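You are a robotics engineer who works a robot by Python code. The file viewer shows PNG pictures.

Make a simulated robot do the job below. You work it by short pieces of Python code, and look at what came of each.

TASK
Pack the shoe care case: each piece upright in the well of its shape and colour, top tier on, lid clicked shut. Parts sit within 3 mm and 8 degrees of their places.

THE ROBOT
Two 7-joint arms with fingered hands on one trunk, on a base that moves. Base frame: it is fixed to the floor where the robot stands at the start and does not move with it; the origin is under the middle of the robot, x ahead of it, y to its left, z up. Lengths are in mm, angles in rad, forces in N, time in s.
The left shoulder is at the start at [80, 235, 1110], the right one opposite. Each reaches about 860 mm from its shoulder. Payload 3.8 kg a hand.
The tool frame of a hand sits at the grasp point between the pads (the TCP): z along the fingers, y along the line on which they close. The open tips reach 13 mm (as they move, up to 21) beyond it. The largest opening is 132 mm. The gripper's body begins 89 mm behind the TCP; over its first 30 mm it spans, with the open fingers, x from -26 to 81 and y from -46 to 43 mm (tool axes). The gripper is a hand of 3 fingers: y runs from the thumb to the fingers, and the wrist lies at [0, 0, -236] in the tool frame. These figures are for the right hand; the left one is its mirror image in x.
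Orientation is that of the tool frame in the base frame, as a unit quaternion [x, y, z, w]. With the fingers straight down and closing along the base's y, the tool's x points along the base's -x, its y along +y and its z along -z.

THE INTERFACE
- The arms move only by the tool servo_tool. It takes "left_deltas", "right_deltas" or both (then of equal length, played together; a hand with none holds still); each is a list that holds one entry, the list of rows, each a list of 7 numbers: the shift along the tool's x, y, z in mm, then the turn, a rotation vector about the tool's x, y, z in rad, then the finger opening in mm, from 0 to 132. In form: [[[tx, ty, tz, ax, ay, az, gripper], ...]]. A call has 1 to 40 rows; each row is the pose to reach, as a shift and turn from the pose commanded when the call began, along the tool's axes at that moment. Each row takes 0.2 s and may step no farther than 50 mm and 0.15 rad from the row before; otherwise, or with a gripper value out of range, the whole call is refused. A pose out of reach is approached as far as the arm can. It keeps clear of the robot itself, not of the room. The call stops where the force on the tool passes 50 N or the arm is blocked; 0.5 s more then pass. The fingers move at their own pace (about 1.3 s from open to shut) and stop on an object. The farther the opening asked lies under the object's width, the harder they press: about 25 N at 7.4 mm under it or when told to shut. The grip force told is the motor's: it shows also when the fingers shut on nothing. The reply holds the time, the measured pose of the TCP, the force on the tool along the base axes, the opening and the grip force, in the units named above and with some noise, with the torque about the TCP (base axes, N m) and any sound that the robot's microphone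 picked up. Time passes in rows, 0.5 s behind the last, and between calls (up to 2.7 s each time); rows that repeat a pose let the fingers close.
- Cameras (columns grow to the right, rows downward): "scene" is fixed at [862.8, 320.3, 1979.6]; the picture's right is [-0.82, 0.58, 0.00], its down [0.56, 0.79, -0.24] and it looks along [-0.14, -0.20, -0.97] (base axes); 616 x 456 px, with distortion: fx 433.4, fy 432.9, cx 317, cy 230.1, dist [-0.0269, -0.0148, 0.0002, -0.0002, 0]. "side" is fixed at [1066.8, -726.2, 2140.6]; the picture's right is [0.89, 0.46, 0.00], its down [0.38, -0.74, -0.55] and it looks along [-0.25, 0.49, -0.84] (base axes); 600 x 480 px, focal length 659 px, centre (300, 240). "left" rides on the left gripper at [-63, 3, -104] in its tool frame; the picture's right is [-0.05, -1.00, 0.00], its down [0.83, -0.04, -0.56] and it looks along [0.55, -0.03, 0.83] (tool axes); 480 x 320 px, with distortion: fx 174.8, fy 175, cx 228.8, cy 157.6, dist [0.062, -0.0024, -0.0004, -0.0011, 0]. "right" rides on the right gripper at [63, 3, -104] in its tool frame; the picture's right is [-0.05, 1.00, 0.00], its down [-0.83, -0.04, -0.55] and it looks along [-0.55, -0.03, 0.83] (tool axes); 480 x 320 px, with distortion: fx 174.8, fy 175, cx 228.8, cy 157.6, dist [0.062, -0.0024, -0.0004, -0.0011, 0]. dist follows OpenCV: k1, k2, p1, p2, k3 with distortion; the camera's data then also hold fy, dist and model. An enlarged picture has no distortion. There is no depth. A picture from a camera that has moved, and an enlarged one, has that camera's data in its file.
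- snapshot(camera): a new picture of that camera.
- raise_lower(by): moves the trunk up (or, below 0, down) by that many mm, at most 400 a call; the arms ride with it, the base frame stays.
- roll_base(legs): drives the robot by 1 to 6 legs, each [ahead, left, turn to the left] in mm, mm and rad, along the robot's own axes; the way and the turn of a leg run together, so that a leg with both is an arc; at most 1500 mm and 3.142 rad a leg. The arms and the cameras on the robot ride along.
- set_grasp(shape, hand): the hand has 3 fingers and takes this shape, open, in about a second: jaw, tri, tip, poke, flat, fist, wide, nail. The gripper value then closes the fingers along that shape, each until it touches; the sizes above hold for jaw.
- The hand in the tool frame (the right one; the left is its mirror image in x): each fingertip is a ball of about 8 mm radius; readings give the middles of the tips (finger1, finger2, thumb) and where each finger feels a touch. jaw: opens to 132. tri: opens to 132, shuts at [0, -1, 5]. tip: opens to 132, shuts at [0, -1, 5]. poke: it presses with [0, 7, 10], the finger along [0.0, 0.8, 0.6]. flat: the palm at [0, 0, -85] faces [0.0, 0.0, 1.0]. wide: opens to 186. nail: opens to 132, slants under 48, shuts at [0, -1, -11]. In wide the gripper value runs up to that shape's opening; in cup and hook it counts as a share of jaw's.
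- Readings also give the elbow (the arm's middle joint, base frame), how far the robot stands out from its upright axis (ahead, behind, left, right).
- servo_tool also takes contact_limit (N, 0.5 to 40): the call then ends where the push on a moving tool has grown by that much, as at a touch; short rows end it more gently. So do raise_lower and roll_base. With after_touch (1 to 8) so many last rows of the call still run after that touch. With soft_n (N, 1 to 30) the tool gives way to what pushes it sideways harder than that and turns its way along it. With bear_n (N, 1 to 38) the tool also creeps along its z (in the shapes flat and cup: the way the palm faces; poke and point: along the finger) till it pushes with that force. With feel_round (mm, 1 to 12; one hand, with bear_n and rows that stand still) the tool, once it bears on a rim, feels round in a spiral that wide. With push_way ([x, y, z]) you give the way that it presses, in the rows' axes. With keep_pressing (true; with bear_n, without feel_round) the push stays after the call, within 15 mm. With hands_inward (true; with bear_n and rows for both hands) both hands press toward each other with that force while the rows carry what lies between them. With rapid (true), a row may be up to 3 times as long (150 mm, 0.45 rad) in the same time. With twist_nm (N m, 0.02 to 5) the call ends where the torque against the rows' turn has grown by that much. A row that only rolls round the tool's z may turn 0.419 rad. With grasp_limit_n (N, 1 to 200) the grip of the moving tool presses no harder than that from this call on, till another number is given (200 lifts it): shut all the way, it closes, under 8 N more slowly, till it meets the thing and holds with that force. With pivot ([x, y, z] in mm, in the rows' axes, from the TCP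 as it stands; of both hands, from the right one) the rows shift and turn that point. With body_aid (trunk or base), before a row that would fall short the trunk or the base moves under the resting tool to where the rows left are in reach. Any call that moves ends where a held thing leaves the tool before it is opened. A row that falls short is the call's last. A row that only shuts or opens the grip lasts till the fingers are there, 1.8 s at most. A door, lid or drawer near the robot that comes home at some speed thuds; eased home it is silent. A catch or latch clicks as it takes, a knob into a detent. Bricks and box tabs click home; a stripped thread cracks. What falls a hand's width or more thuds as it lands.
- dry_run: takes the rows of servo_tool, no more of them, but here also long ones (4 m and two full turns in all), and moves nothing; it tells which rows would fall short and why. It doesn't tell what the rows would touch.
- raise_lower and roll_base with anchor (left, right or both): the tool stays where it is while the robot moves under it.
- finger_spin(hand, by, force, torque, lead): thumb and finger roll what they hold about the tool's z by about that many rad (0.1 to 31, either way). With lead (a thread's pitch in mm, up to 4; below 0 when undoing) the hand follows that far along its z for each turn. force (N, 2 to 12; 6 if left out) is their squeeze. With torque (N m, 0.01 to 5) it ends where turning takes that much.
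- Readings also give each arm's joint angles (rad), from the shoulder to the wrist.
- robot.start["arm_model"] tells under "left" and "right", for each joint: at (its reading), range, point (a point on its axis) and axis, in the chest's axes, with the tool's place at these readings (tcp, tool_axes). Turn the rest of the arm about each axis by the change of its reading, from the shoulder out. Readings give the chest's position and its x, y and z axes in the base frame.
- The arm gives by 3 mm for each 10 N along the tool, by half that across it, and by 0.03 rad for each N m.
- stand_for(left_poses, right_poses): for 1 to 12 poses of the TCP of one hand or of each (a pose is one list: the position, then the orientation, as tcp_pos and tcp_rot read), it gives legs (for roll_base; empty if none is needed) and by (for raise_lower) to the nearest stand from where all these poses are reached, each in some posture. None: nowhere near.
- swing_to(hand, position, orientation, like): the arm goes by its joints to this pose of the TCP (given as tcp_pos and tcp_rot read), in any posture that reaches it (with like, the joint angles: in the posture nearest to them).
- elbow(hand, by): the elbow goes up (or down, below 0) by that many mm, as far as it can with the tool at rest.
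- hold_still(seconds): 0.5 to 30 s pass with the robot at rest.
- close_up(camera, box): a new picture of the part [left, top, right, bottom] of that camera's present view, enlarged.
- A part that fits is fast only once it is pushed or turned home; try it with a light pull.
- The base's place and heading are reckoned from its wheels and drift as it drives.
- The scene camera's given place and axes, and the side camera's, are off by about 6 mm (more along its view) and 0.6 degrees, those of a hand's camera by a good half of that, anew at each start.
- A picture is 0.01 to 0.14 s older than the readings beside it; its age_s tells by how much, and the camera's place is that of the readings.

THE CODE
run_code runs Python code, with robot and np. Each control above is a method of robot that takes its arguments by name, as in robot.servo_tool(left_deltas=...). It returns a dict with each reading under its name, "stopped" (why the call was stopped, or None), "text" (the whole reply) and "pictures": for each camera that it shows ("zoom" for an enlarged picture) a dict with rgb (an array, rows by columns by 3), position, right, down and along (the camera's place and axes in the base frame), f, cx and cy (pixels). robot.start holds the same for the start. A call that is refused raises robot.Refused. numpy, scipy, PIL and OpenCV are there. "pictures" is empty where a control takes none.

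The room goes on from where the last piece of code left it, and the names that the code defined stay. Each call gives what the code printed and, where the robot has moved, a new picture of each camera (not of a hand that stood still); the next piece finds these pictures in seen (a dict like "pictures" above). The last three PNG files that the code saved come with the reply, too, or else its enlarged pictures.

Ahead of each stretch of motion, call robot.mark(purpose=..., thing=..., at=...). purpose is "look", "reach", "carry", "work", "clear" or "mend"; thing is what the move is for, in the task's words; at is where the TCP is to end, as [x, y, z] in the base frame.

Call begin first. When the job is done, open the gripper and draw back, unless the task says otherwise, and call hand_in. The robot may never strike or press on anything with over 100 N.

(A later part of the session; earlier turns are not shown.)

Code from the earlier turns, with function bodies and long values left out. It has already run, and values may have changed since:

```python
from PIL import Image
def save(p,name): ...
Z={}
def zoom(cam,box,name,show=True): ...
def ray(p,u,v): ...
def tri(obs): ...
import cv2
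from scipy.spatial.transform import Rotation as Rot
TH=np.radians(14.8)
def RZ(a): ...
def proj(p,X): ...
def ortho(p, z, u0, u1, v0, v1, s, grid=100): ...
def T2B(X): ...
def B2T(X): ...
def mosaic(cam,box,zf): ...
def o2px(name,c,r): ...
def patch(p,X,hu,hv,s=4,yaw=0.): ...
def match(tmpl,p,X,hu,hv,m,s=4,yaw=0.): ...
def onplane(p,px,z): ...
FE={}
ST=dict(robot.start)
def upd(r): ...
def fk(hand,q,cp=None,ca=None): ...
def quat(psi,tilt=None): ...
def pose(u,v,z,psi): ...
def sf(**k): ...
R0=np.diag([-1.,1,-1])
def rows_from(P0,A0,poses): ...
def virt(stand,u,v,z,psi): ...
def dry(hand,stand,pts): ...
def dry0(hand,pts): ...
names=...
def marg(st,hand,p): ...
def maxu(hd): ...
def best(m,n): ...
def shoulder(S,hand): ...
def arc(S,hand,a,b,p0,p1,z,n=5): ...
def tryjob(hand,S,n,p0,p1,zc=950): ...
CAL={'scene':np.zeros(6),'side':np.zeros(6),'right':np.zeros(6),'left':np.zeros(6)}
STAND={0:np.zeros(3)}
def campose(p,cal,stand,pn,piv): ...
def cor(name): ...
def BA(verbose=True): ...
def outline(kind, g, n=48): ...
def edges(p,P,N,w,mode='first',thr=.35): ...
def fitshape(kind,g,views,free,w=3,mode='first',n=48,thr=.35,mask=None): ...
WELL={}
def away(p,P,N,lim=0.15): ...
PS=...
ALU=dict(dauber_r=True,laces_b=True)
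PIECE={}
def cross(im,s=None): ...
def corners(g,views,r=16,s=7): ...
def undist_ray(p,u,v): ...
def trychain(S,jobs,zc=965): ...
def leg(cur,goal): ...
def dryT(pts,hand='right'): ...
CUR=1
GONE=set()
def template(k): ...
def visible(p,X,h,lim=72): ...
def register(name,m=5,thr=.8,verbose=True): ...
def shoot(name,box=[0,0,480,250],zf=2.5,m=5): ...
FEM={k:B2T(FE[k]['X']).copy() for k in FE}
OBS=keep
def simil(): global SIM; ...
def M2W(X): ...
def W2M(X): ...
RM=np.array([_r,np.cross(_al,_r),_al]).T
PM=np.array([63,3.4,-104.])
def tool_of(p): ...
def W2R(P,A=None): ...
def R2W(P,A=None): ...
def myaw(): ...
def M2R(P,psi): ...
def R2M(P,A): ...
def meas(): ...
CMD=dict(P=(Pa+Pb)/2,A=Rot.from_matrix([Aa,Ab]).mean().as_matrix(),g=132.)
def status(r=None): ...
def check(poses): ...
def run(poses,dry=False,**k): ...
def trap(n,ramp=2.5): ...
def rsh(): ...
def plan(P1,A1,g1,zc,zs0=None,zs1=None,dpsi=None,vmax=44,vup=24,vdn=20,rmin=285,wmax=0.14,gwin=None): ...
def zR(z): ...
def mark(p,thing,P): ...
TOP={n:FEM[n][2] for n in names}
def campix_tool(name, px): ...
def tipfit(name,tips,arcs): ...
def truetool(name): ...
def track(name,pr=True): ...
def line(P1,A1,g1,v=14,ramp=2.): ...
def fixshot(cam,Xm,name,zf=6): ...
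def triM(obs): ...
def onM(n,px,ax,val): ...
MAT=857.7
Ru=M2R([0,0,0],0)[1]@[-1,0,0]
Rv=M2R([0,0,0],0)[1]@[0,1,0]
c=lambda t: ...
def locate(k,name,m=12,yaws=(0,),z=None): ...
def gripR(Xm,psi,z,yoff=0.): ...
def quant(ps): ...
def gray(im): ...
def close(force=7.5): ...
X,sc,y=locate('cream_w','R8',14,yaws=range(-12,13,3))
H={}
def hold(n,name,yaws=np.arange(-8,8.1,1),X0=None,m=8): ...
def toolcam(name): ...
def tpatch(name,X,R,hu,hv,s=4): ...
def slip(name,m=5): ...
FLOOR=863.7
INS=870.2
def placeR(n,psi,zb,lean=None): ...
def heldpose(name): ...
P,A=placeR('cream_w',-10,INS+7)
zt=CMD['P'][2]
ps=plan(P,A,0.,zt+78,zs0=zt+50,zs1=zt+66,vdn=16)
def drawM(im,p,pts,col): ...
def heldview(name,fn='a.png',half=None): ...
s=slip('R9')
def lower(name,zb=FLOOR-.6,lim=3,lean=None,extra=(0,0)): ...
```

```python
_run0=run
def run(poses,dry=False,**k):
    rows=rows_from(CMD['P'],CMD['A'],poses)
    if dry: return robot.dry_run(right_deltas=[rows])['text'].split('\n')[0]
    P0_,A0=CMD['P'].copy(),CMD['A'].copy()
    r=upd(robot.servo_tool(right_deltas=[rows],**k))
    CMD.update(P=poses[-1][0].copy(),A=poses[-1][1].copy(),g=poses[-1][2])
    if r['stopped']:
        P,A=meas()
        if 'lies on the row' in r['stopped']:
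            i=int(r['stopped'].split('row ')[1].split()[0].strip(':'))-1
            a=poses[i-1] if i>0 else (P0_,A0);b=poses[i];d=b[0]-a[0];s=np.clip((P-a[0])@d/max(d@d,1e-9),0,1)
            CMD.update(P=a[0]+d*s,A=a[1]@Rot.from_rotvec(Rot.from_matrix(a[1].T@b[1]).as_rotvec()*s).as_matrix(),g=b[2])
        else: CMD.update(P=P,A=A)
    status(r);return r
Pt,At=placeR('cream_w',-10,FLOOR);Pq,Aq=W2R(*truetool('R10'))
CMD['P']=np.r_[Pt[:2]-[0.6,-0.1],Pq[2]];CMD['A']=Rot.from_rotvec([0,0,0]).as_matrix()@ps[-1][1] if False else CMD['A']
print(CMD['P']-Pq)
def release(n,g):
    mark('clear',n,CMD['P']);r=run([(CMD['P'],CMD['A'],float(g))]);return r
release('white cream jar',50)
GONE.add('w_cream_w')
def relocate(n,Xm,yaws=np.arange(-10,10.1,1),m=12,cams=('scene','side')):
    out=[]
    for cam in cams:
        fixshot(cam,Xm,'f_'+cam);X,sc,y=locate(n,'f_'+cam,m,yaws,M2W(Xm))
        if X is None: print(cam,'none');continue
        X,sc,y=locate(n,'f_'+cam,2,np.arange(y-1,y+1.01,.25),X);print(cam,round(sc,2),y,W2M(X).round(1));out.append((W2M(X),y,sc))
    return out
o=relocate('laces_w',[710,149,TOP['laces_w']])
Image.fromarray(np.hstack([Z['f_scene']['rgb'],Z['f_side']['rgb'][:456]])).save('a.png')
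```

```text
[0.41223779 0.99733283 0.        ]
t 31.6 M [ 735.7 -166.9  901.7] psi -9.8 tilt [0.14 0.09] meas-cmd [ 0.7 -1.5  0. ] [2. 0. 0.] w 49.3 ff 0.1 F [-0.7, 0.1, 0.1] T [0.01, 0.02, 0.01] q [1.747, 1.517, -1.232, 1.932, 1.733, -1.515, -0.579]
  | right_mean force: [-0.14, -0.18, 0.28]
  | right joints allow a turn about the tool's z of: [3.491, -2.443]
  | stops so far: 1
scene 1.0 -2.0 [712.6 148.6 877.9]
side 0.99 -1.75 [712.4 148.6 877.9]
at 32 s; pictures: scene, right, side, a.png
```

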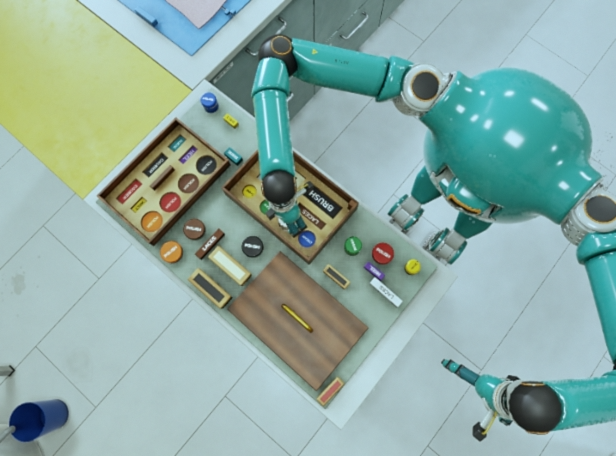

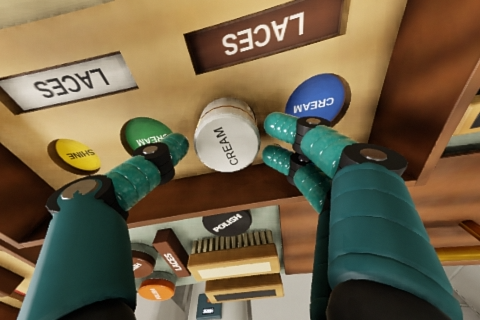

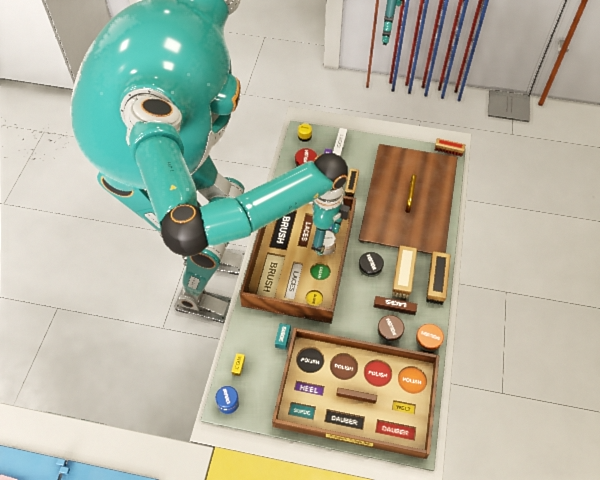

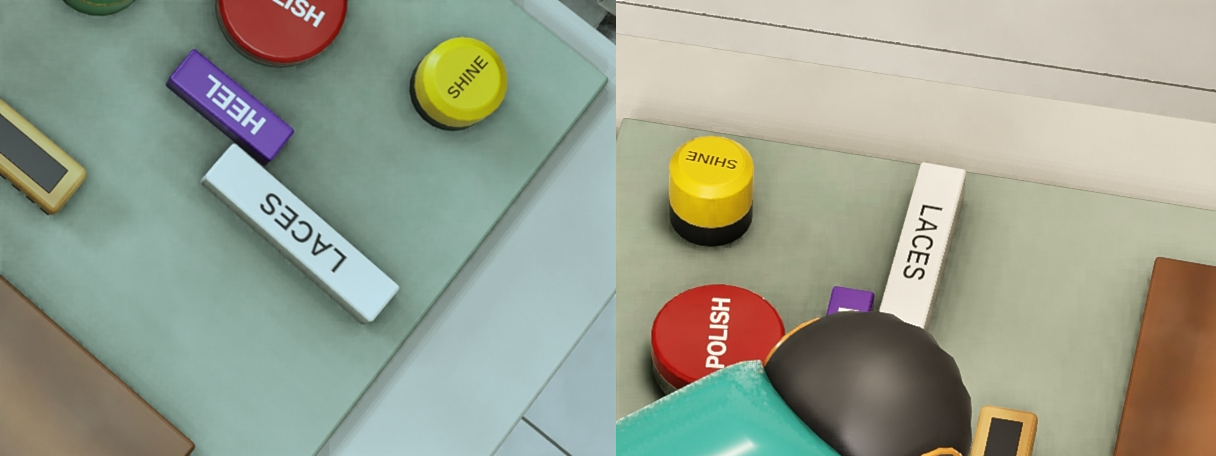

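```python
def setpiece(n,Xm,y):
    off=np.r_[PIECE[n][:2]-FEM[n][:2],0]@RZ(np.radians(y)).T;NOW[n]=(np.array(Xm)+off,y,np.array(Xm))
NOW={}
for n in names: setpiece(n,FEM[n],0.)
setpiece('laces_w',[712.5,148.6,TOP['laces_w']],-1.9)
def pickR(n,psi,depth,tx=0.,yoff=0.):
    """ball centres depth below the top; tx: turn about the tool's x (deg) about the balls' middle"""
    c,y,_=NOW[n]
    if PS[n.split('_')[0]][0]=='r': psi=psi+y+np.degrees(PIECE[n][3])
    P,A=M2R([c[0],c[1],TOP[n]-depth],psi);A=A@Rot.from_rotvec([np.radians(tx),0,0]).as_matrix()
    return P-A@[0,yoff,4.6],A
def reach(n,label,psi,depth,g,tx=0.,yoff=0.,zc=952,zs0=938,zs1=925,dpsi=None,vdn=16,go=True):
    P,A=pickR(n,psi,depth,tx,yoff);P=P-[0,0,.5]
    ps=quant(plan(P,A,g,zR(zc),zs0=zR(zs0),zs1=zR(zs1),dpsi=dpsi,vdn=vdn));t=run(ps,dry=True);print(len(ps),t)
    if t!='every row is in reach' or not go: return ps
    mark('reach',label,P);run(ps);GONE.add(n)
def look(name,n=None,box=[0,0,480,290],fn='a.png'):
    shoot(name,box=box,zf=2.5);track(name)
    if n is not None:
        X,sc,y=locate(n,name,8,NOW[n][1]+np.arange(-4,4.1,2),M2W(NOW[n][2]))
        if X is not None:
            P,A=truetool(name);print('label score',round(sc,2),'yaw',y,'centre in tool',(A.T@(X+M2W(NOW[n][0])-M2W(NOW[n][2])-P)).round(1),'moved',(W2M(X)-NOW[n][2]).round(1))
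    if fn: save(Z[name],fn)
reach('laces_w','white laces',-90,5.2,36,tx=-1.5,yoff=-.5)
look('R11','laces_w')
```

```text
20 every row is in reach
t 35.9 M [712.7 148.1 874.8] psi -91.8 tilt [ 1.19 -0.25] meas-cmd [-0.4  0.1 -2.1] [-5.  4.  0.] w 34.1 ff 0.0 F [0.0, -0.3, -0.6] T [0.01, 0.0, -0.01] q [2.012, 0.695, -1.389, 1.78, 1.651, -1.482, 1.539]
  | right joints allow a turn about the tool's z of: [1.396, -4.538]
  | stops so far: 1
R11 labels 4 / 4 rms 0.32 pn [ 0.3  0.1  0.3 -0.   0.3  0.4]
true M [713.2 148.  875.2] -91.72 [ 1.17 -0.14] true-cmd [ 0.2  0.1 -1.6] [-3.1  5.2  1.3]
label score 0.97 yaw -1.9 centre in tool [-0.1 -0.6 -2.7] moved [-0.1 -0.1 -0. ]
at 36 s; pictures: scene, right, side, a.png
```

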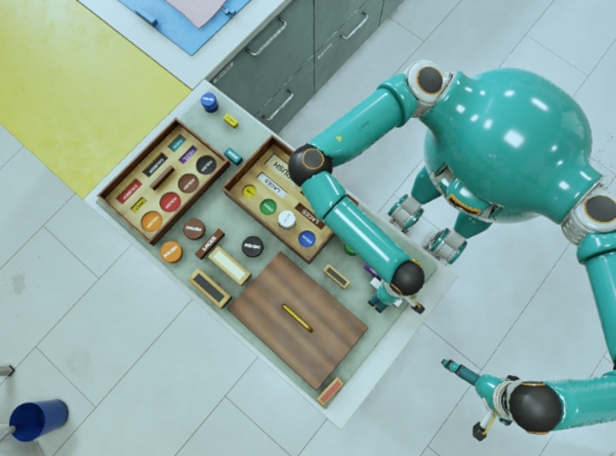

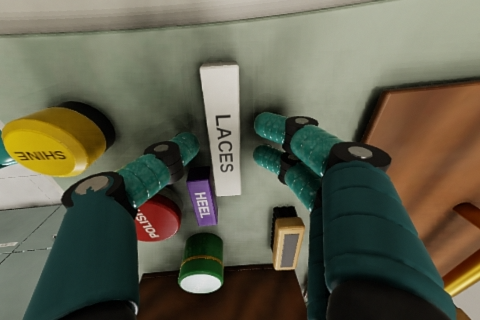

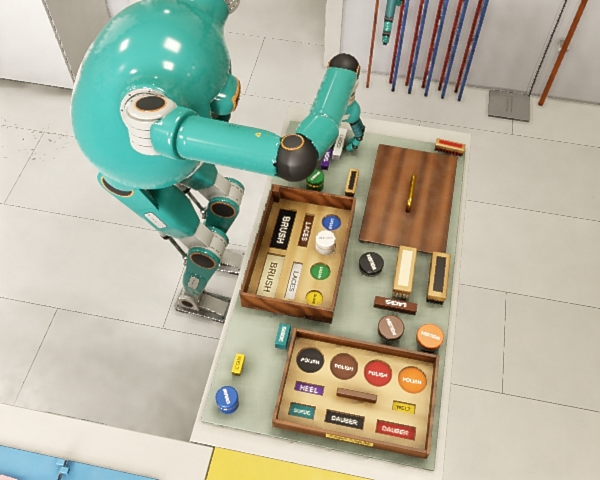

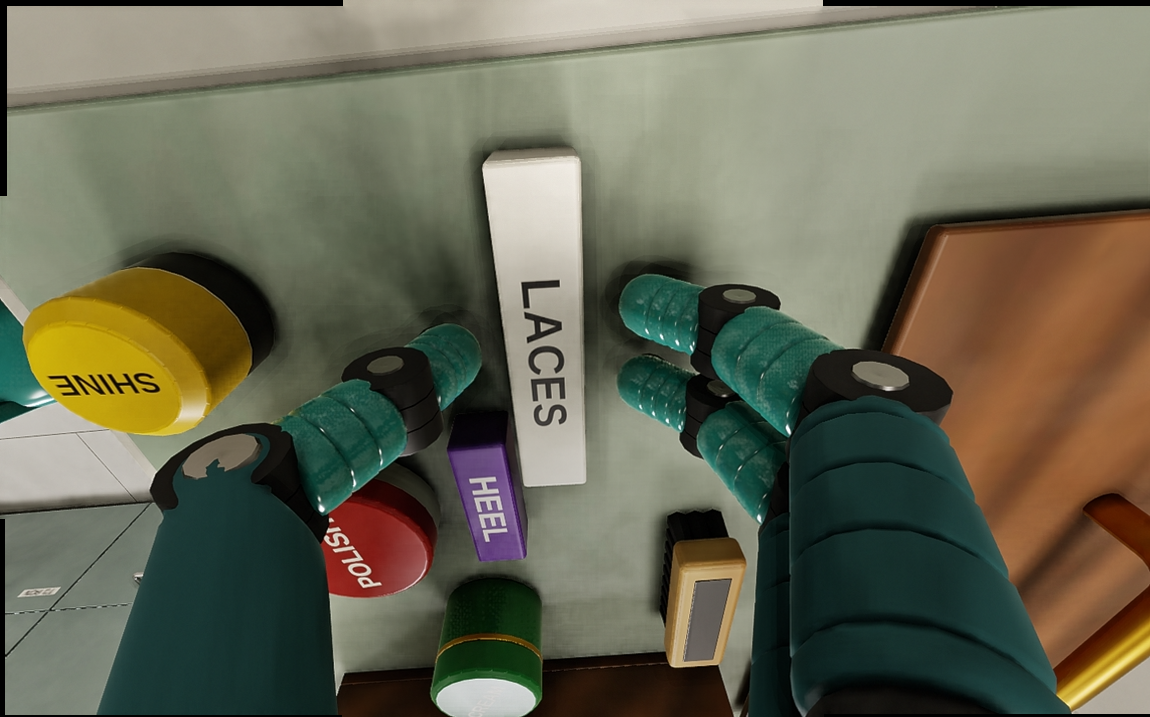

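```python
Ab=Rot.from_quat(Z['R10']['st']['right_tcp_rot']).as_matrix();E=ps[-1][1]@Ab.T
print(Rot.from_matrix(E).as_rotvec()*1000)
Pb=np.r_[Pt[:2]-[0.6,-0.1],Pq[2]];CMD['P']=Pb+E@(CMD['P']-Pb);CMD['A']=E@CMD['A'];track('R11')
def close(force,adj=(0,0,0)):
    r=run([(CMD['P']+np.array(adj,float),CMD['A'],0.)],grasp_limit_n=force);print(ST['right_fingertips']);return r
r=close(3.5,(0,0,1.2))
shoot('R12',box=[0,0,400,290],zf=2.5);track('R12')
hold('laces_w','R12',X0=M2W(NOW['laces_w'][2]));save(Z['R12'],'a.png')
```

```text
[ 0.39942821 -1.4173808  -1.89984551]
true M [713.2 148.  875.2] -91.72 [ 1.17 -0.14] true-cmd [-0.4 -0.1 -1.6] [-3.5  6.6  3.2]
t 36.6 M [711.9 147.7 875. ] psi -91.8 tilt [ 1.19 -0.25] meas-cmd [-1.7 -0.7 -3. ] [-5.  6.  2.] w 18.1 ff 0.1 F [-0.6, -0.4, 0.3] T [0.0, -0.01, 0.02] q [2.014, 0.698, -1.386, 1.784, 1.653, -1.484, 1.541]
  | right joints allow a turn about the tool's z of: [1.396, -4.538]
  | stops so far: 1
[[12.2, 19.4, 6.3], [-12.3, 19.3, 6.1], [-0.2, -18.5, 3.6]]
R12 labels 3 / 3 rms 0.28 pn [0.  0.5 0.3 0.2 0.3 0.3]
true M [712.7 147.7 876.6] -91.65 [ 1.2  -0.18] true-cmd [-0.9 -0.6 -1.4] [-4.   5.9  4.3]
held laces_w score 0.98 yaw -2.0 centre in tool [ 0.3  0.7 -1.3] moved [-50.5   1.4   0. ]
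at 37 s; pictures: scene, right, side, a.png
```

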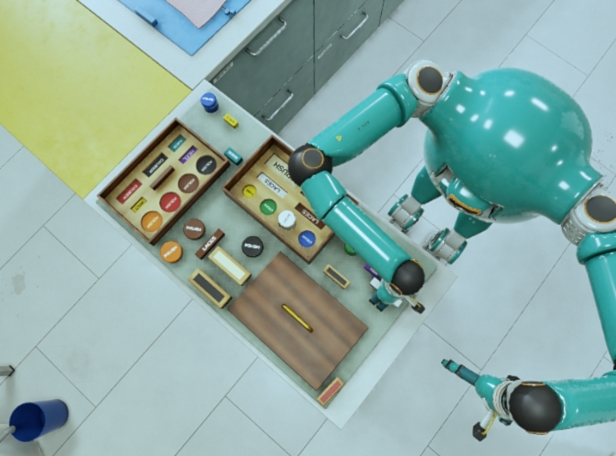

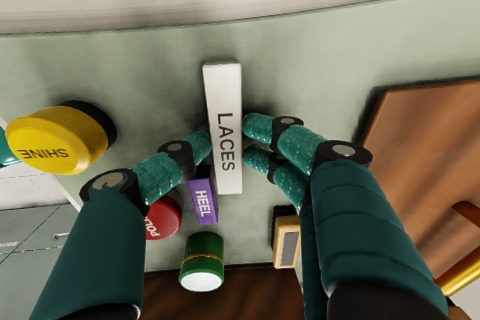

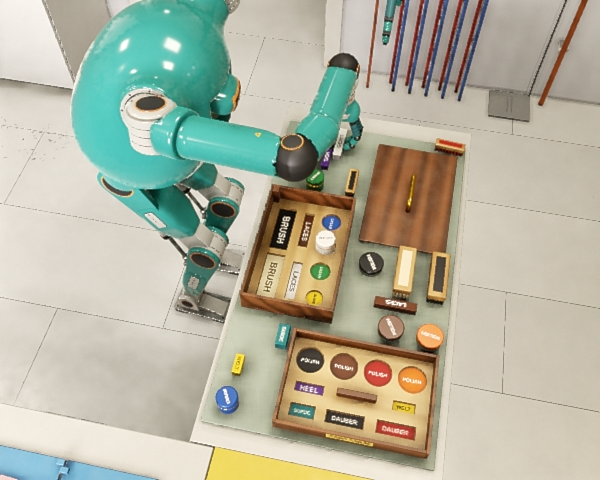

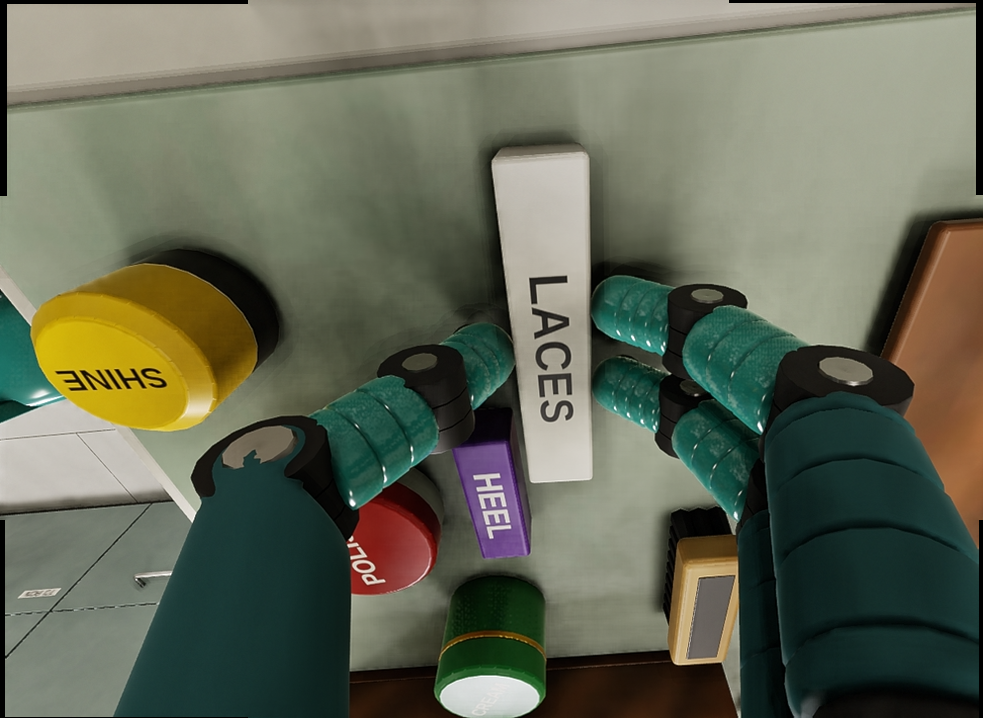

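```python
r=close(3.5)
shoot('R13',box=[0,0,400,290],zf=2.5);d,w=track('R13')
def adapt(d,w,gp=.5,gw=.3):
    CMD['P']=CMD['P']+gp*d;CMD['A']=Rot.from_rotvec(gw*w).as_matrix()@CMD['A']
adapt(d,w,.6,.5)
hold('laces_w','R13',X0=M2W(NOW['laces_w'][2]));heldview('R13')
```

```text
t 37.1 M [711.9 147.8 875. ] psi -91.8 tilt [ 1.19 -0.25] meas-cmd [-1.7 -0.6 -3. ] [-5.  6.  2.] w 14.6 ff 3.1 F [-0.8, -0.2, -1.3] T [-0.01, 0.01, -0.03] q [2.014, 0.696, -1.388, 1.784, 1.653, -1.484, 1.541]
  | right_mean force: [0.08, -0.15, 0.46]
  | right_touch: [[12.0, 10.1, 5.2], [-12.0, 9.0, 6.1], [-0.2, -9.9, 4.6]]
  | right joints allow a turn about the tool's z of: [1.396, -4.538]
  | stops so far: 1
[[11.8, 15.9, 5.0], [-12.3, 15.3, 6.3], [0.0, -16.9, 4.3]]
R13 labels 2 / 2 rms 0.23 pn [0.  0.4 0.4 0.1 0.1 0.1]
true M [712.7 147.6 876.6] -91.66 [ 1.21 -0.2 ] true-cmd [-0.9 -0.6 -1.4] [-4.3  5.7  4.1]
held laces_w score 0.98 yaw -2.0 centre in tool [ 0.1 -0.2 -1.3] moved [-51.4   1.2  -0. ]
at 37 s; pictures: scene, side, a.png
```

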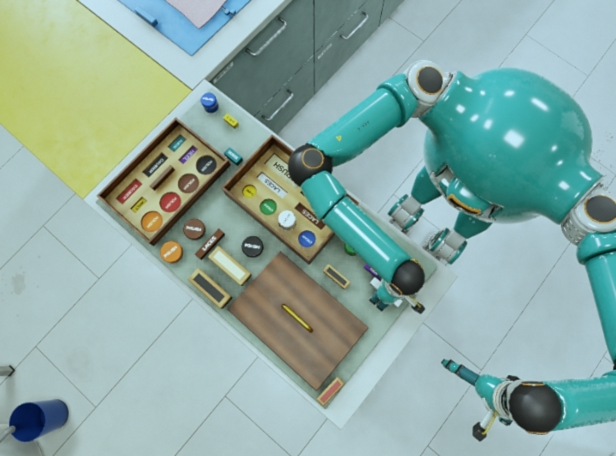

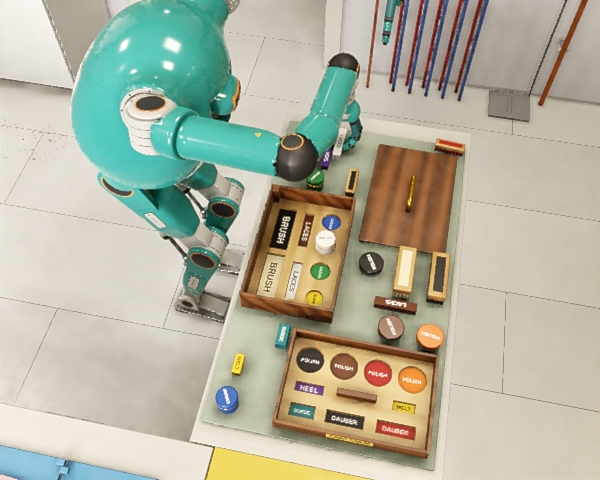

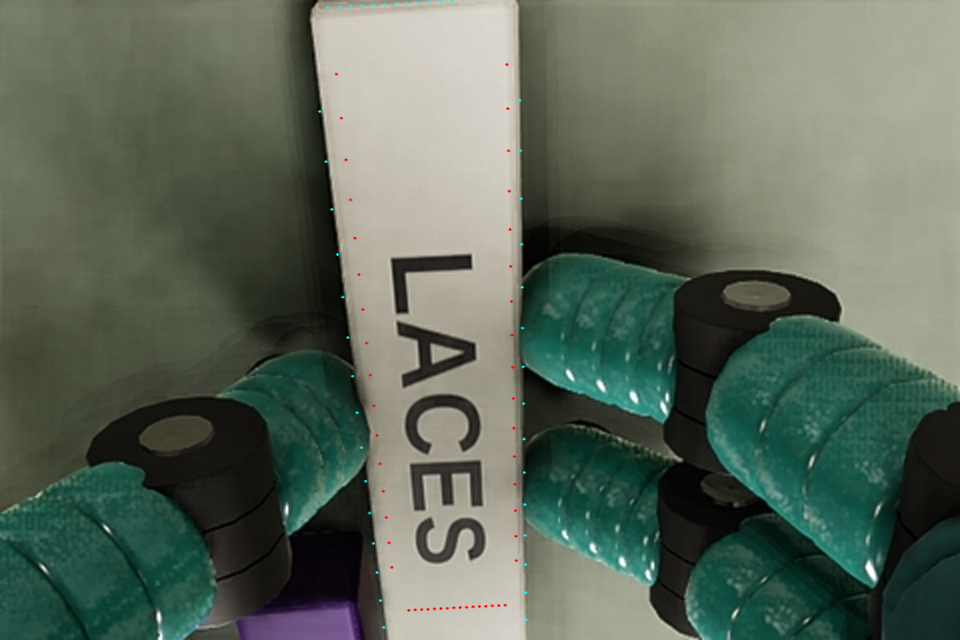

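```python
NP=[13]
def nm():
    NP[0]+=1;return 'R%d'%NP[0]
def heldview(name,fn='a.png',box=[150,40,315,200]):
    z=robot.close_up(camera='right',box=box)['pictures']['zoom']
    p=dict(cor(name));im=np.array(z['rgb']).astype(np.uint8)
    im=cv2.resize(im,None,fx=2,fy=2,interpolation=cv2.INTER_CUBIC);p.update(f=2*z['f'],cx=2*z['cx']+.5,cy=2*z['cy']+.5)
    n=H['n'];kind,a,b=PS[n.split('_')[0]]
    drawM(im,p,outline(kind,WELL[n],64)[0],(255,0,255))
    if kind=='r' and n not in ALU: a,b=b,a
    P,A=truetool(name);Rp=A@H['Rp'];top=P+A@H['c'];O=outline(kind,[0,0,0,0,a,b],64)[0]
    drawM(im,p,W2M(top+(O-[0,0,H['h']])@Rp.T),(255,0,0));drawM(im,p,W2M(top+(O-[0,0,2.5 if kind=='c' else .5])@Rp.T),(0,160,255))
    Image.fromarray(im[:,130:830]).save(fn)
def carry(label,psi,zb=INS+4,lean=None,lift=74,l0=45,l1=64,dpsi=None,go=True):
    global LAST
    n=H['n'];P,A=placeR(n,psi,zb,lean);zt=CMD['P'][2]
    ps=plan(P,A,0.,zt+lift,zs0=zt+l0,zs1=zt+l1,vdn=15,dpsi=dpsi);t=run(ps,dry=True);print(len(ps),t)
    if t!='every row is in reach' or not go: return ps
    mark('carry',label,placeR(n,psi,FLOOR,lean)[0]);run(ps)
    LAST=nm();shoot(LAST,box=[0,0,480,290],zf=2.5);track(LAST);s=slip(LAST)
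    if s[0]>.85:
        H['c']=H['c']+s[2];H['lab']=H['lab']+s[2];H['Rp']=H['Rp']@RZ(np.radians(s[1]));H['Rt']=H['Rt']@RZ(np.radians(s[1]))
    heldpose(LAST);heldview(LAST)
carry('white laces',-90)
```

```text
20 every row is in reach
t 41.4 M [ 681.6 -265.6  892.6] psi -90.2 tilt [ 1.2  -0.24] meas-cmd [-2.3  0.9 -0.5] [-1. -0. -8.] w 14.6 ff 3.9 F [-0.3, 0.8, 0.8] T [-0.02, -0.01, 0.01] q [1.663, 1.85, -1.293, 2.028, 1.772, -1.382, 0.567]
  | right_touch: [[12.0, 10.1, 5.1], [-11.4, 10.0, 6.1], [-0.1, -10.5, 5.4]]
  | right joints allow a turn about the tool's z of: [2.443, -3.491]
  | stops so far: 1
R14 labels 2 / 2 rms 0.23 pn [ 0.3  0.4  0.9 -0.4 -0.1  0.2]
true M [ 681.1 -266.2  893.6] -89.96 [ 1.15 -0.17] true-cmd [-2.6  0.2  0.5] [-0.5  0.9 -4.4]
slip score 0.99 yaw 0.0 shift in tool [-0.    0.5   0.01]
underside minus well [-2.02  0.9 ] z 874.7 yaw -0.25 lean [0.06 0.01]
at 41 s; pictures: scene, right, side, a.png
```

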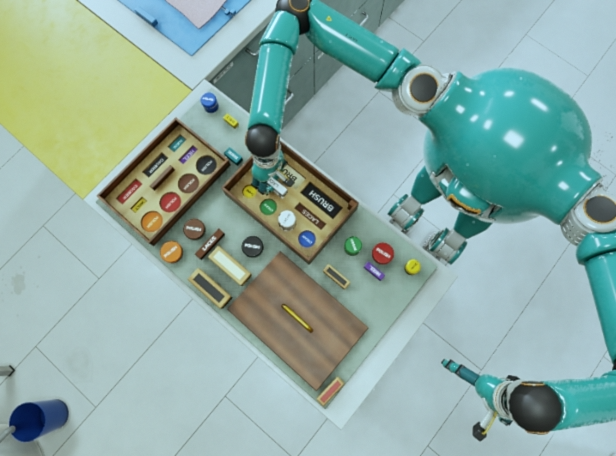

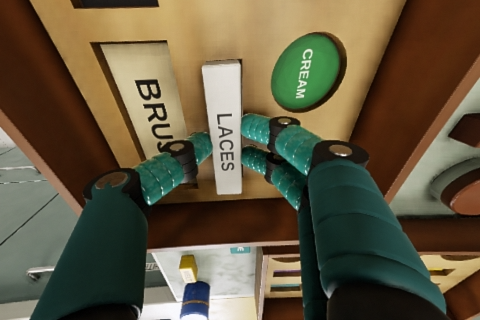

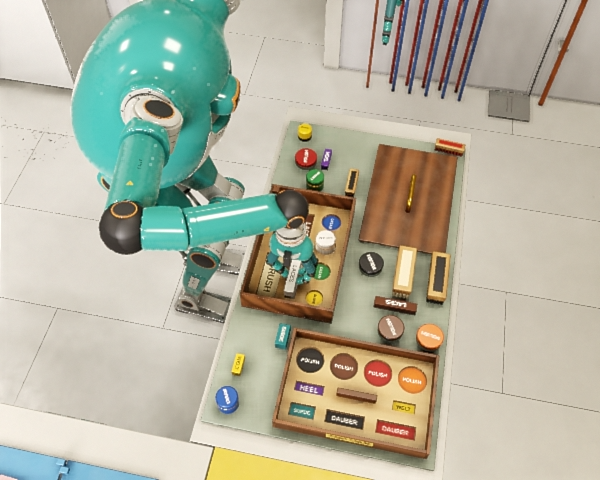

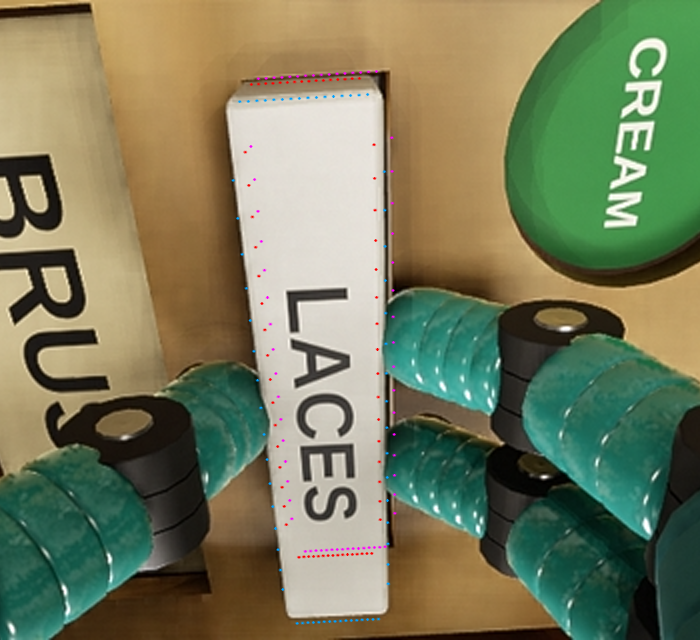

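```python
def lower(name,zb=FLOOR-1,lim=3,lean=None,extra=(0,0),gain=.85,view=True):
    global LAST
    b=heldpose(name);g=WELL[H['n']];P,A=W2R(*truetool(name))
    psi=R2M(P,A)[1];Pt,At=placeR(H['n'],psi,zb,lean)
    w=Rot.from_matrix(At@A.T).as_rotvec()
    if np.linalg.norm(w)<.008: w=w*0
    At=Rot.from_rotvec(w).as_matrix()@A
    tb=lambda P,A:P+A@H['c']-(A@H['Rp'])[:,2]*H['h']
    d=W2R(M2W([g[0]+extra[0],g[1]+extra[1],zb]))-tb(P,A);d[:2]*=gain;d=d-(tb(P,At)-tb(P,A))
    zs=np.r_[np.arange(1.5,-d[2]-2.5,3.5),-d[2]-1,-d[2]];ps=[]
    for i,z in enumerate(np.r_[.4,zs]):
        s=min(1,.7+i*.3);ps.append((CMD['P']+np.r_[d[:2]*s,-z],Rot.from_rotvec(w*s).as_matrix()@CMD['A'],CMD['g']))
    r=run(ps,contact_limit=lim)
    LAST=nm();shoot(LAST,box=[0,0,480,230],zf=2.5);track(LAST);slip(LAST);heldpose(LAST)
    if view: heldview(LAST)
    return r
r=lower(LAST,866.0,lim=2)
```

```text
underside minus well [-2.02  0.9 ] z 874.7 yaw -0.25 lean [0.06 0.01]
t 42.8 M [ 684.1 -267.1  884.7] psi -90.2 tilt [ 1.29 -0.17] meas-cmd [-1.4  0.4  0.2] [ 0. -1. -8.] w 14.7 ff 3.1 F [-1.0, 0.0, -0.5] T [-0.03, -0.03, 0.01] q [1.648, 1.84, -1.299, 2.021, 1.759, -1.363, 0.567]
  | right_touch: [[12.3, 9.6, 5.2], [-12.4, 10.8, 5.7], [-0.1, -10.5, 5.2]]
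  | right joints allow a turn about the tool's z of: [2.443, -3.491]
  | stops so far: 1
R15 labels 2 / 2 rms 0.56 pn [-0.1  0.   0.6 -0.1  0.2  0.5]
true M [ 683.6 -266.8  885. ] -90.1 [ 1.13 -0.28] true-cmd [-1.9  0.6  0.5] [-2.3  0.9 -6.9]
slip score 0.99 yaw 0.0 shift in tool [0. 0. 0.]
underside minus well [0.5  0.26] z 866.1 yaw -0.4 lean [0.08 0.11]
at 43 s; pictures: scene, right, side, a.png
```

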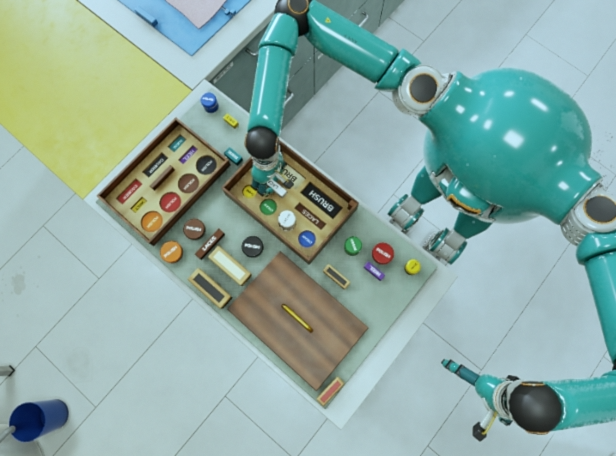

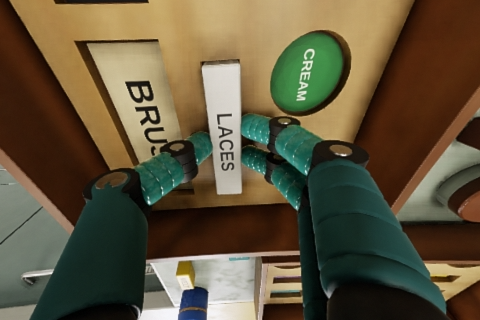

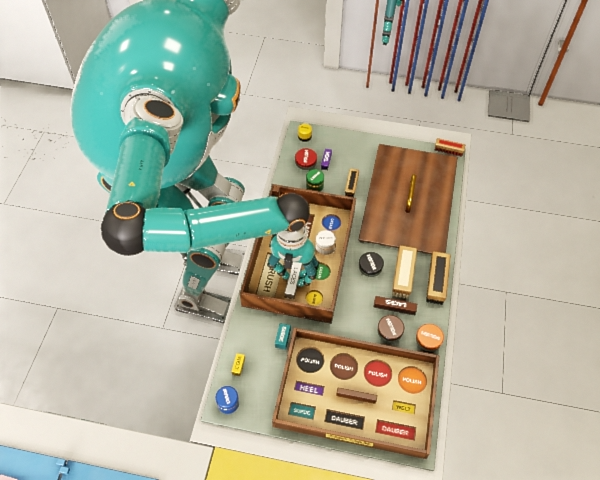

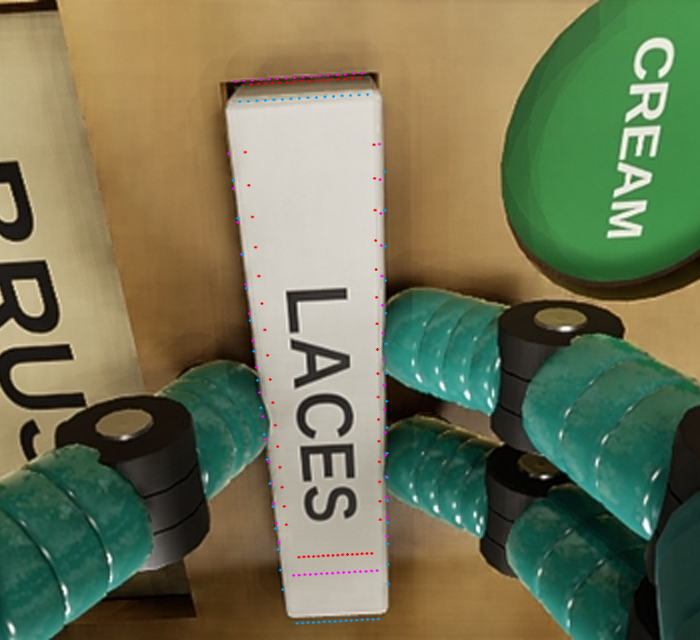

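```python
KP=np.diag([1.,1,1,16e-6,16e-6,16e-6])*2
def skew(v): return np.array([[0,-v[2],v[1]],[v[2],0,-v[0]],[-v[1],v[0],0.]])
_run1=run
def run(poses,dry=False,**k):
    global KP
    if dry: return _run1(poses,dry=True)
    Pb=CMD['P'].copy();r=_run1(poses,**k);F=np.eye(6);F[:3,3:]=-skew(CMD['P']-Pb);KP=F@KP@F.T+np.diag([.01]*3+[2e-8]*3)
    if r['stopped']: KP=KP+np.diag([.3,.3,1.5,2e-6,2e-6,2e-6])
    return r
def kal(name,sp=1.,sw=3.5e-3):
    global KP
    d,w=track(name,False);R_=np.diag([sp**2]*3+[sw**2]*3);K=KP@np.linalg.inv(KP+R_);x=K@np.r_[d,w];KP=(np.eye(6)-K)@KP
    CMD['P']=CMD['P']+x[:3];CMD['A']=Rot.from_rotvec(x[3:]).as_matrix()@CMD['A']
KP=np.diag([3.,3,3,9e-6,9e-6,9e-6]);kal(LAST)
release('white laces',24);GONE.add('w_laces_w')
reach('brush_c','cream brush',-90,5.8,54,yoff=-.3)
LAST=nm();look(LAST,'brush_c');kal(LAST)
```

```text
t 43.8 M [ 684.  -267.2  884.9] psi -90.2 tilt [ 1.29 -0.17] meas-cmd [ 0.  -0.1  0. ] [ 1. -2. -5.] w 21.6 ff 0.0 F [-0.5, 0.3, -1.5] T [0.01, 0.0, -0.02] q [1.648, 1.841, -1.299, 2.021, 1.759, -1.363, 0.565]
  | right_mean force: [0.06, -0.01, 0.03]
  | right joints allow a turn about the tool's z of: [2.443, -3.491]
  | stops so far: 1
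15 every row is in reach
t 47.3 M [ 920.5 -201.2  891.8] psi -90.0 tilt [0.02 0.16] meas-cmd [ 1.2 -2.3 -0.2] [ 3.  0. -2.] w 53.5 ff 0.1 F [0.4, 0.2, -0.4] T [0.02, 0.02, 0.02] q [1.868, 1.011, -1.325, 0.864, 1.667, -1.585, 0.262]
  | right joints allow a turn about the tool's z of: [2.793, -3.142]
  | stops so far: 1
R16 labels 4 / 4 rms 0.17 pn [-0.5 -0.1  0.9 -0.2  0.3  0.1]
true M [ 919.6 -201.3  892.6] -90.0 [0.11 0.18] true-cmd [ 0.3 -2.7  0.6] [ 3.5 -1.  -2. ]
label score 0.9 yaw 0.0 centre in tool [ 2.5  0.2 -1.1] moved [ 0.1 -0.1 -0. ]
at 47 s; pictures: scene, right, side, a.png
```

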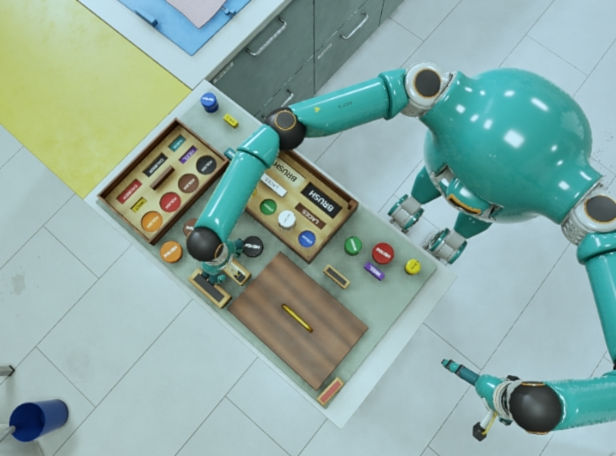

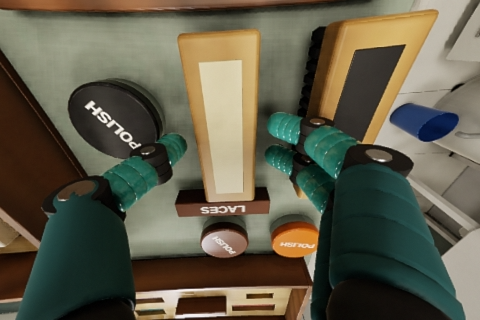

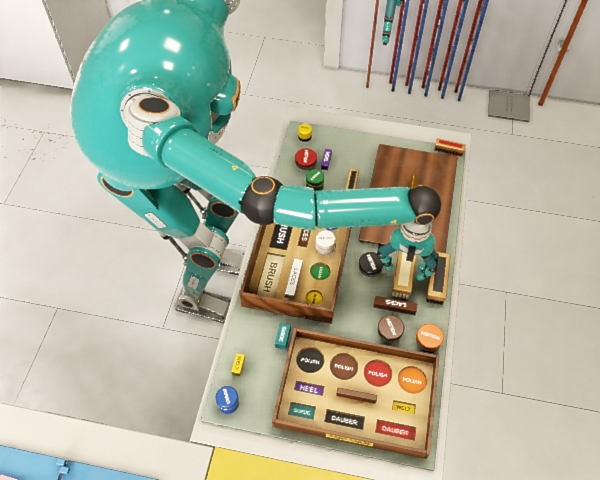

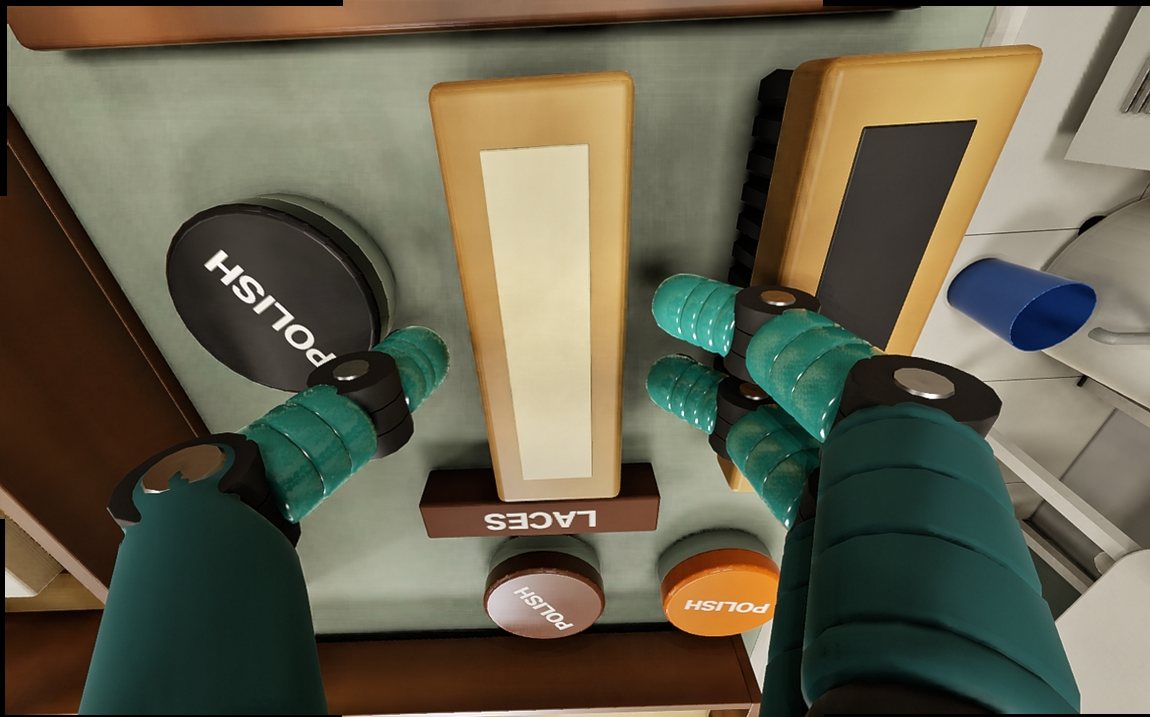

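```python
def grab(n,force,box=[0,0,480,250]):
    global LAST
    close(force)
    if ST['right_finger_force']<force*.6: print('not yet holding');return False
    LAST=nm();shoot(LAST,box=box,zf=2.5);track(LAST)
    hold(n,LAST,yaws=NOW[n][1]+np.arange(-8,8.1,1),X0=M2W(NOW[n][2]));return True
if grab('brush_c',7.5):
    carry('cream brush',-90,zb=INS+6,lean=(0,6,0),lift=78,l0=30,l1=68)
```

```text
t 48.6 M [ 920.5 -201.   891.8] psi -90.0 tilt [0.02 0.16] meas-cmd [ 0.8 -0.8 -0.6] [ 2.  1. -0.] w 36.6 ff 7.4 F [-0.6, -0.5, 0.0] T [-0.01, 0.02, 0.01] q [1.868, 1.011, -1.325, 0.864, 1.667, -1.587, 0.262]
  | right_mean force: [-0.03, -0.15, 0.35]
  | right_touch: [[11.4, 20.4, 6.4], [-12.0, 20.1, 6.1], [-0.1, -19.6, 6.7]]
  | right joints allow a turn about the tool's z of: [2.793, -3.142]
  | stops so far: 1
[[12.2, 25.6, 5.0], [-12.2, 26.1, 5.2], [-0.1, -27.3, 3.5]]
R17 labels 2 / 2 rms 0.19 pn [-0.5 -0.2  0.8 -0.2  0.2  0. ]
true M [ 919.5 -201.2  892.6] -90.01 [0.09 0.19] true-cmd [-0.1 -1.2  0.1] [ 2.4 -0.3 -0.5]
held brush_c score 0.93 yaw 0.0 centre in tool [ 2.5 -0.1 -1.2] moved [-0.2 -0.1 -0. ]
17 every row is in reach
t 49.8 M [ 919.3 -200.2  919.3] psi -90.0 tilt [0.04 0.32] meas-cmd [0. 0. 0.] [0. 0. 0.] w 18.1 ff 0.1 F [-0.6, 0.6, 0.4] T [0.01, 0.04, 0.01] q [1.911, 1.021, -1.337, 0.86, 1.684, -1.623, 0.258]
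STOPPED stopped in row 4 (right hand): the held thing left the tool; the commanded pose is now the measured one
  | right joints allow a turn about the tool's z of: [2.618, -3.142]
  | stops so far: 1
  | stopped in row 4 (right hand): the held thing left the tool; the commanded pose is now the measured one
R18 labels 3 / 3 rms 0.14 pn [ 0.3 -0.  -0.5  0.1 -0.1  0. ]
true M [ 917.7 -201.6  919.9] -90.01 [-0.01  0.21] true-cmd [-1.3 -1.8  0.6] [-2.1  0.3 -0.2]
slip score 0.16 yaw -3.0 shift in tool [2.3  3.87 0.01]
underside minus well [287.46  68.11] z 885.0 yaw 0.04 lean [ 0.1  -0.02]
at 50 s; pictures: scene, right, side, a.png
```

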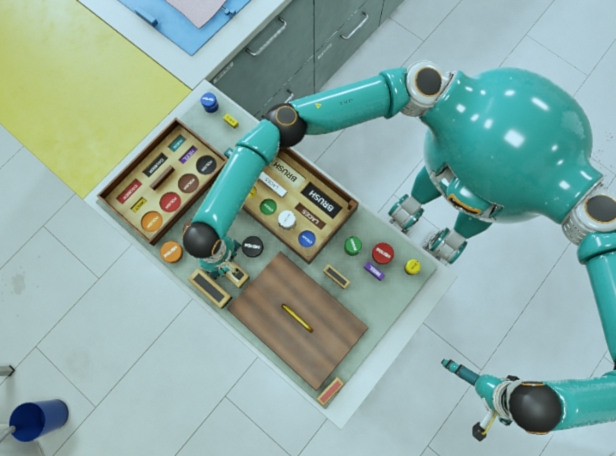

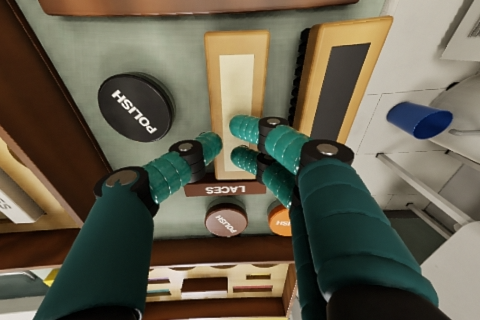

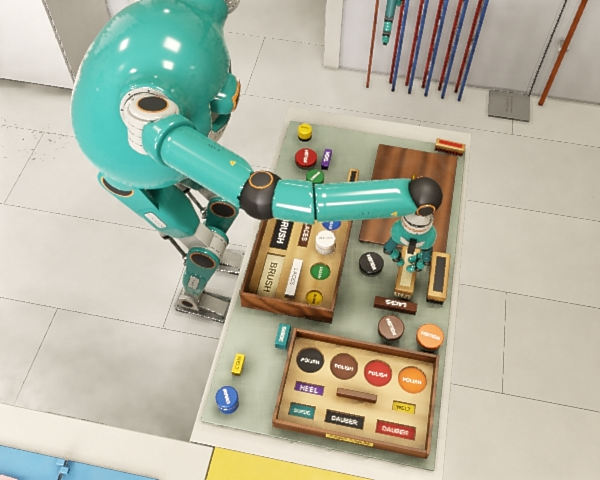

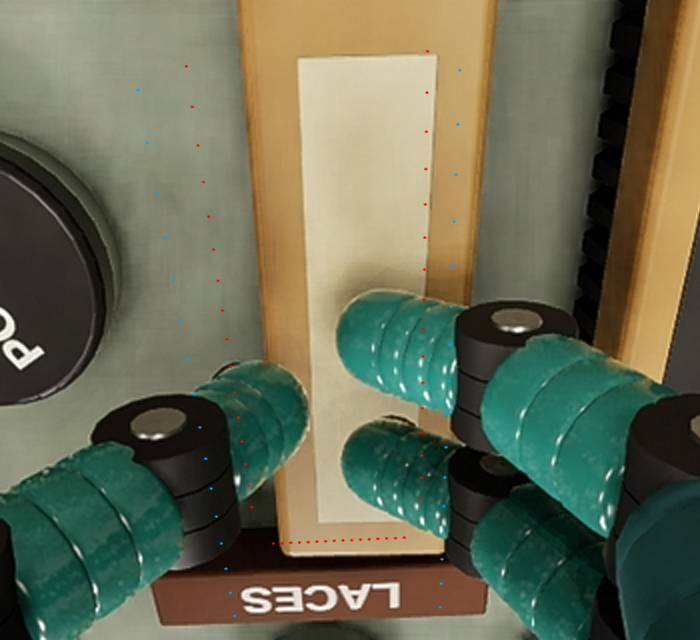

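```python
def vplane(name,ax,val,c0,c1,z0,z1,s=10):
    p=cor(name);a=np.arange(c0,c1,1/s);z=np.arange(z1,z0,-1/s);A_,Z_=np.meshgrid(a,z)
    X=np.stack([A_,np.full_like(A_,val),Z_] if ax==1 else [np.full_like(A_,val),A_,Z_],-1)
    q=proj(p,M2W(X)).astype(np.float32);im=cv2.remap(p['rgb'],q[...,0],q[...,1],cv2.INTER_CUBIC)
    for zz in range(int(np.ceil(z0/10)*10),int(z1),10):
        r=int((z1-zz)*s);im[r,::6]=(255,0,255);cv2.putText(im,str(zz),(0,r-2),0,.45,(255,0,0),1)
    return im
ims=[vplane('SD',1,-198.4-57,965,1025,850,905),vplane('SD',1,193.2-12,960,1020,850,905)]
Image.fromarray(np.hstack(ims)).save('a.png')
Image.fromarray(np.hstack([vplane('R9',0,919.7-20,-265,-195,850,905),vplane('R16',0,995-20,-200,-135,850,905)])).save('b.png')
X,sc,y=locate('brush_c',LAST,14,np.arange(-6,6.1,1));print(sc,y,W2M(X)-FEM['brush_c'])
```

```text
Traceback (most recent call last):
  File "code53", line 9, in <module>
    ims=[vplane('SD',1,-198.4-57,965,1025,850,905),vplane('SD',1,193.2-12,960,1020,850,905)]
         ~~~~~~^^^^^^^^^^^^^^^^^^^^^^^^^^^^^^^^^^^
  File "code53", line 7, in vplane
    r=int((z1-zz)*s);im[r,::6]=(255,0,255);cv2.putText(im,str(zz),(0,r-2),0,.45,(255,0,0),1)
                     ~~^^^^^^^
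IndexError: index 550 is out of bounds for axis 0 with size 550
at 50 s; pictures: none, as the robot has not moved
```

```python
ims=[vplane('SD',1,-198.4-57,965,1025,851,905),vplane('SD',1,193.2-12,960,1020,851,905)]
Image.fromarray(np.hstack(ims)).save('a.png')
Image.fromarray(np.hstack([vplane('R9',0,919.7-20,-265,-195,851,905),vplane('R16',0,995-20,-200,-135,851,905)])).save('b.png')
X,sc,y=locate('brush_c',LAST,14,np.arange(-6,6.1,1));print(sc,y,W2M(X)-FEM['brush_c'])
```

```text
0.4500647187232971 -2.0 [ 6.23750468 -0.02980025  0.01682483]
at 50 s; pictures: a.png, b.png
```

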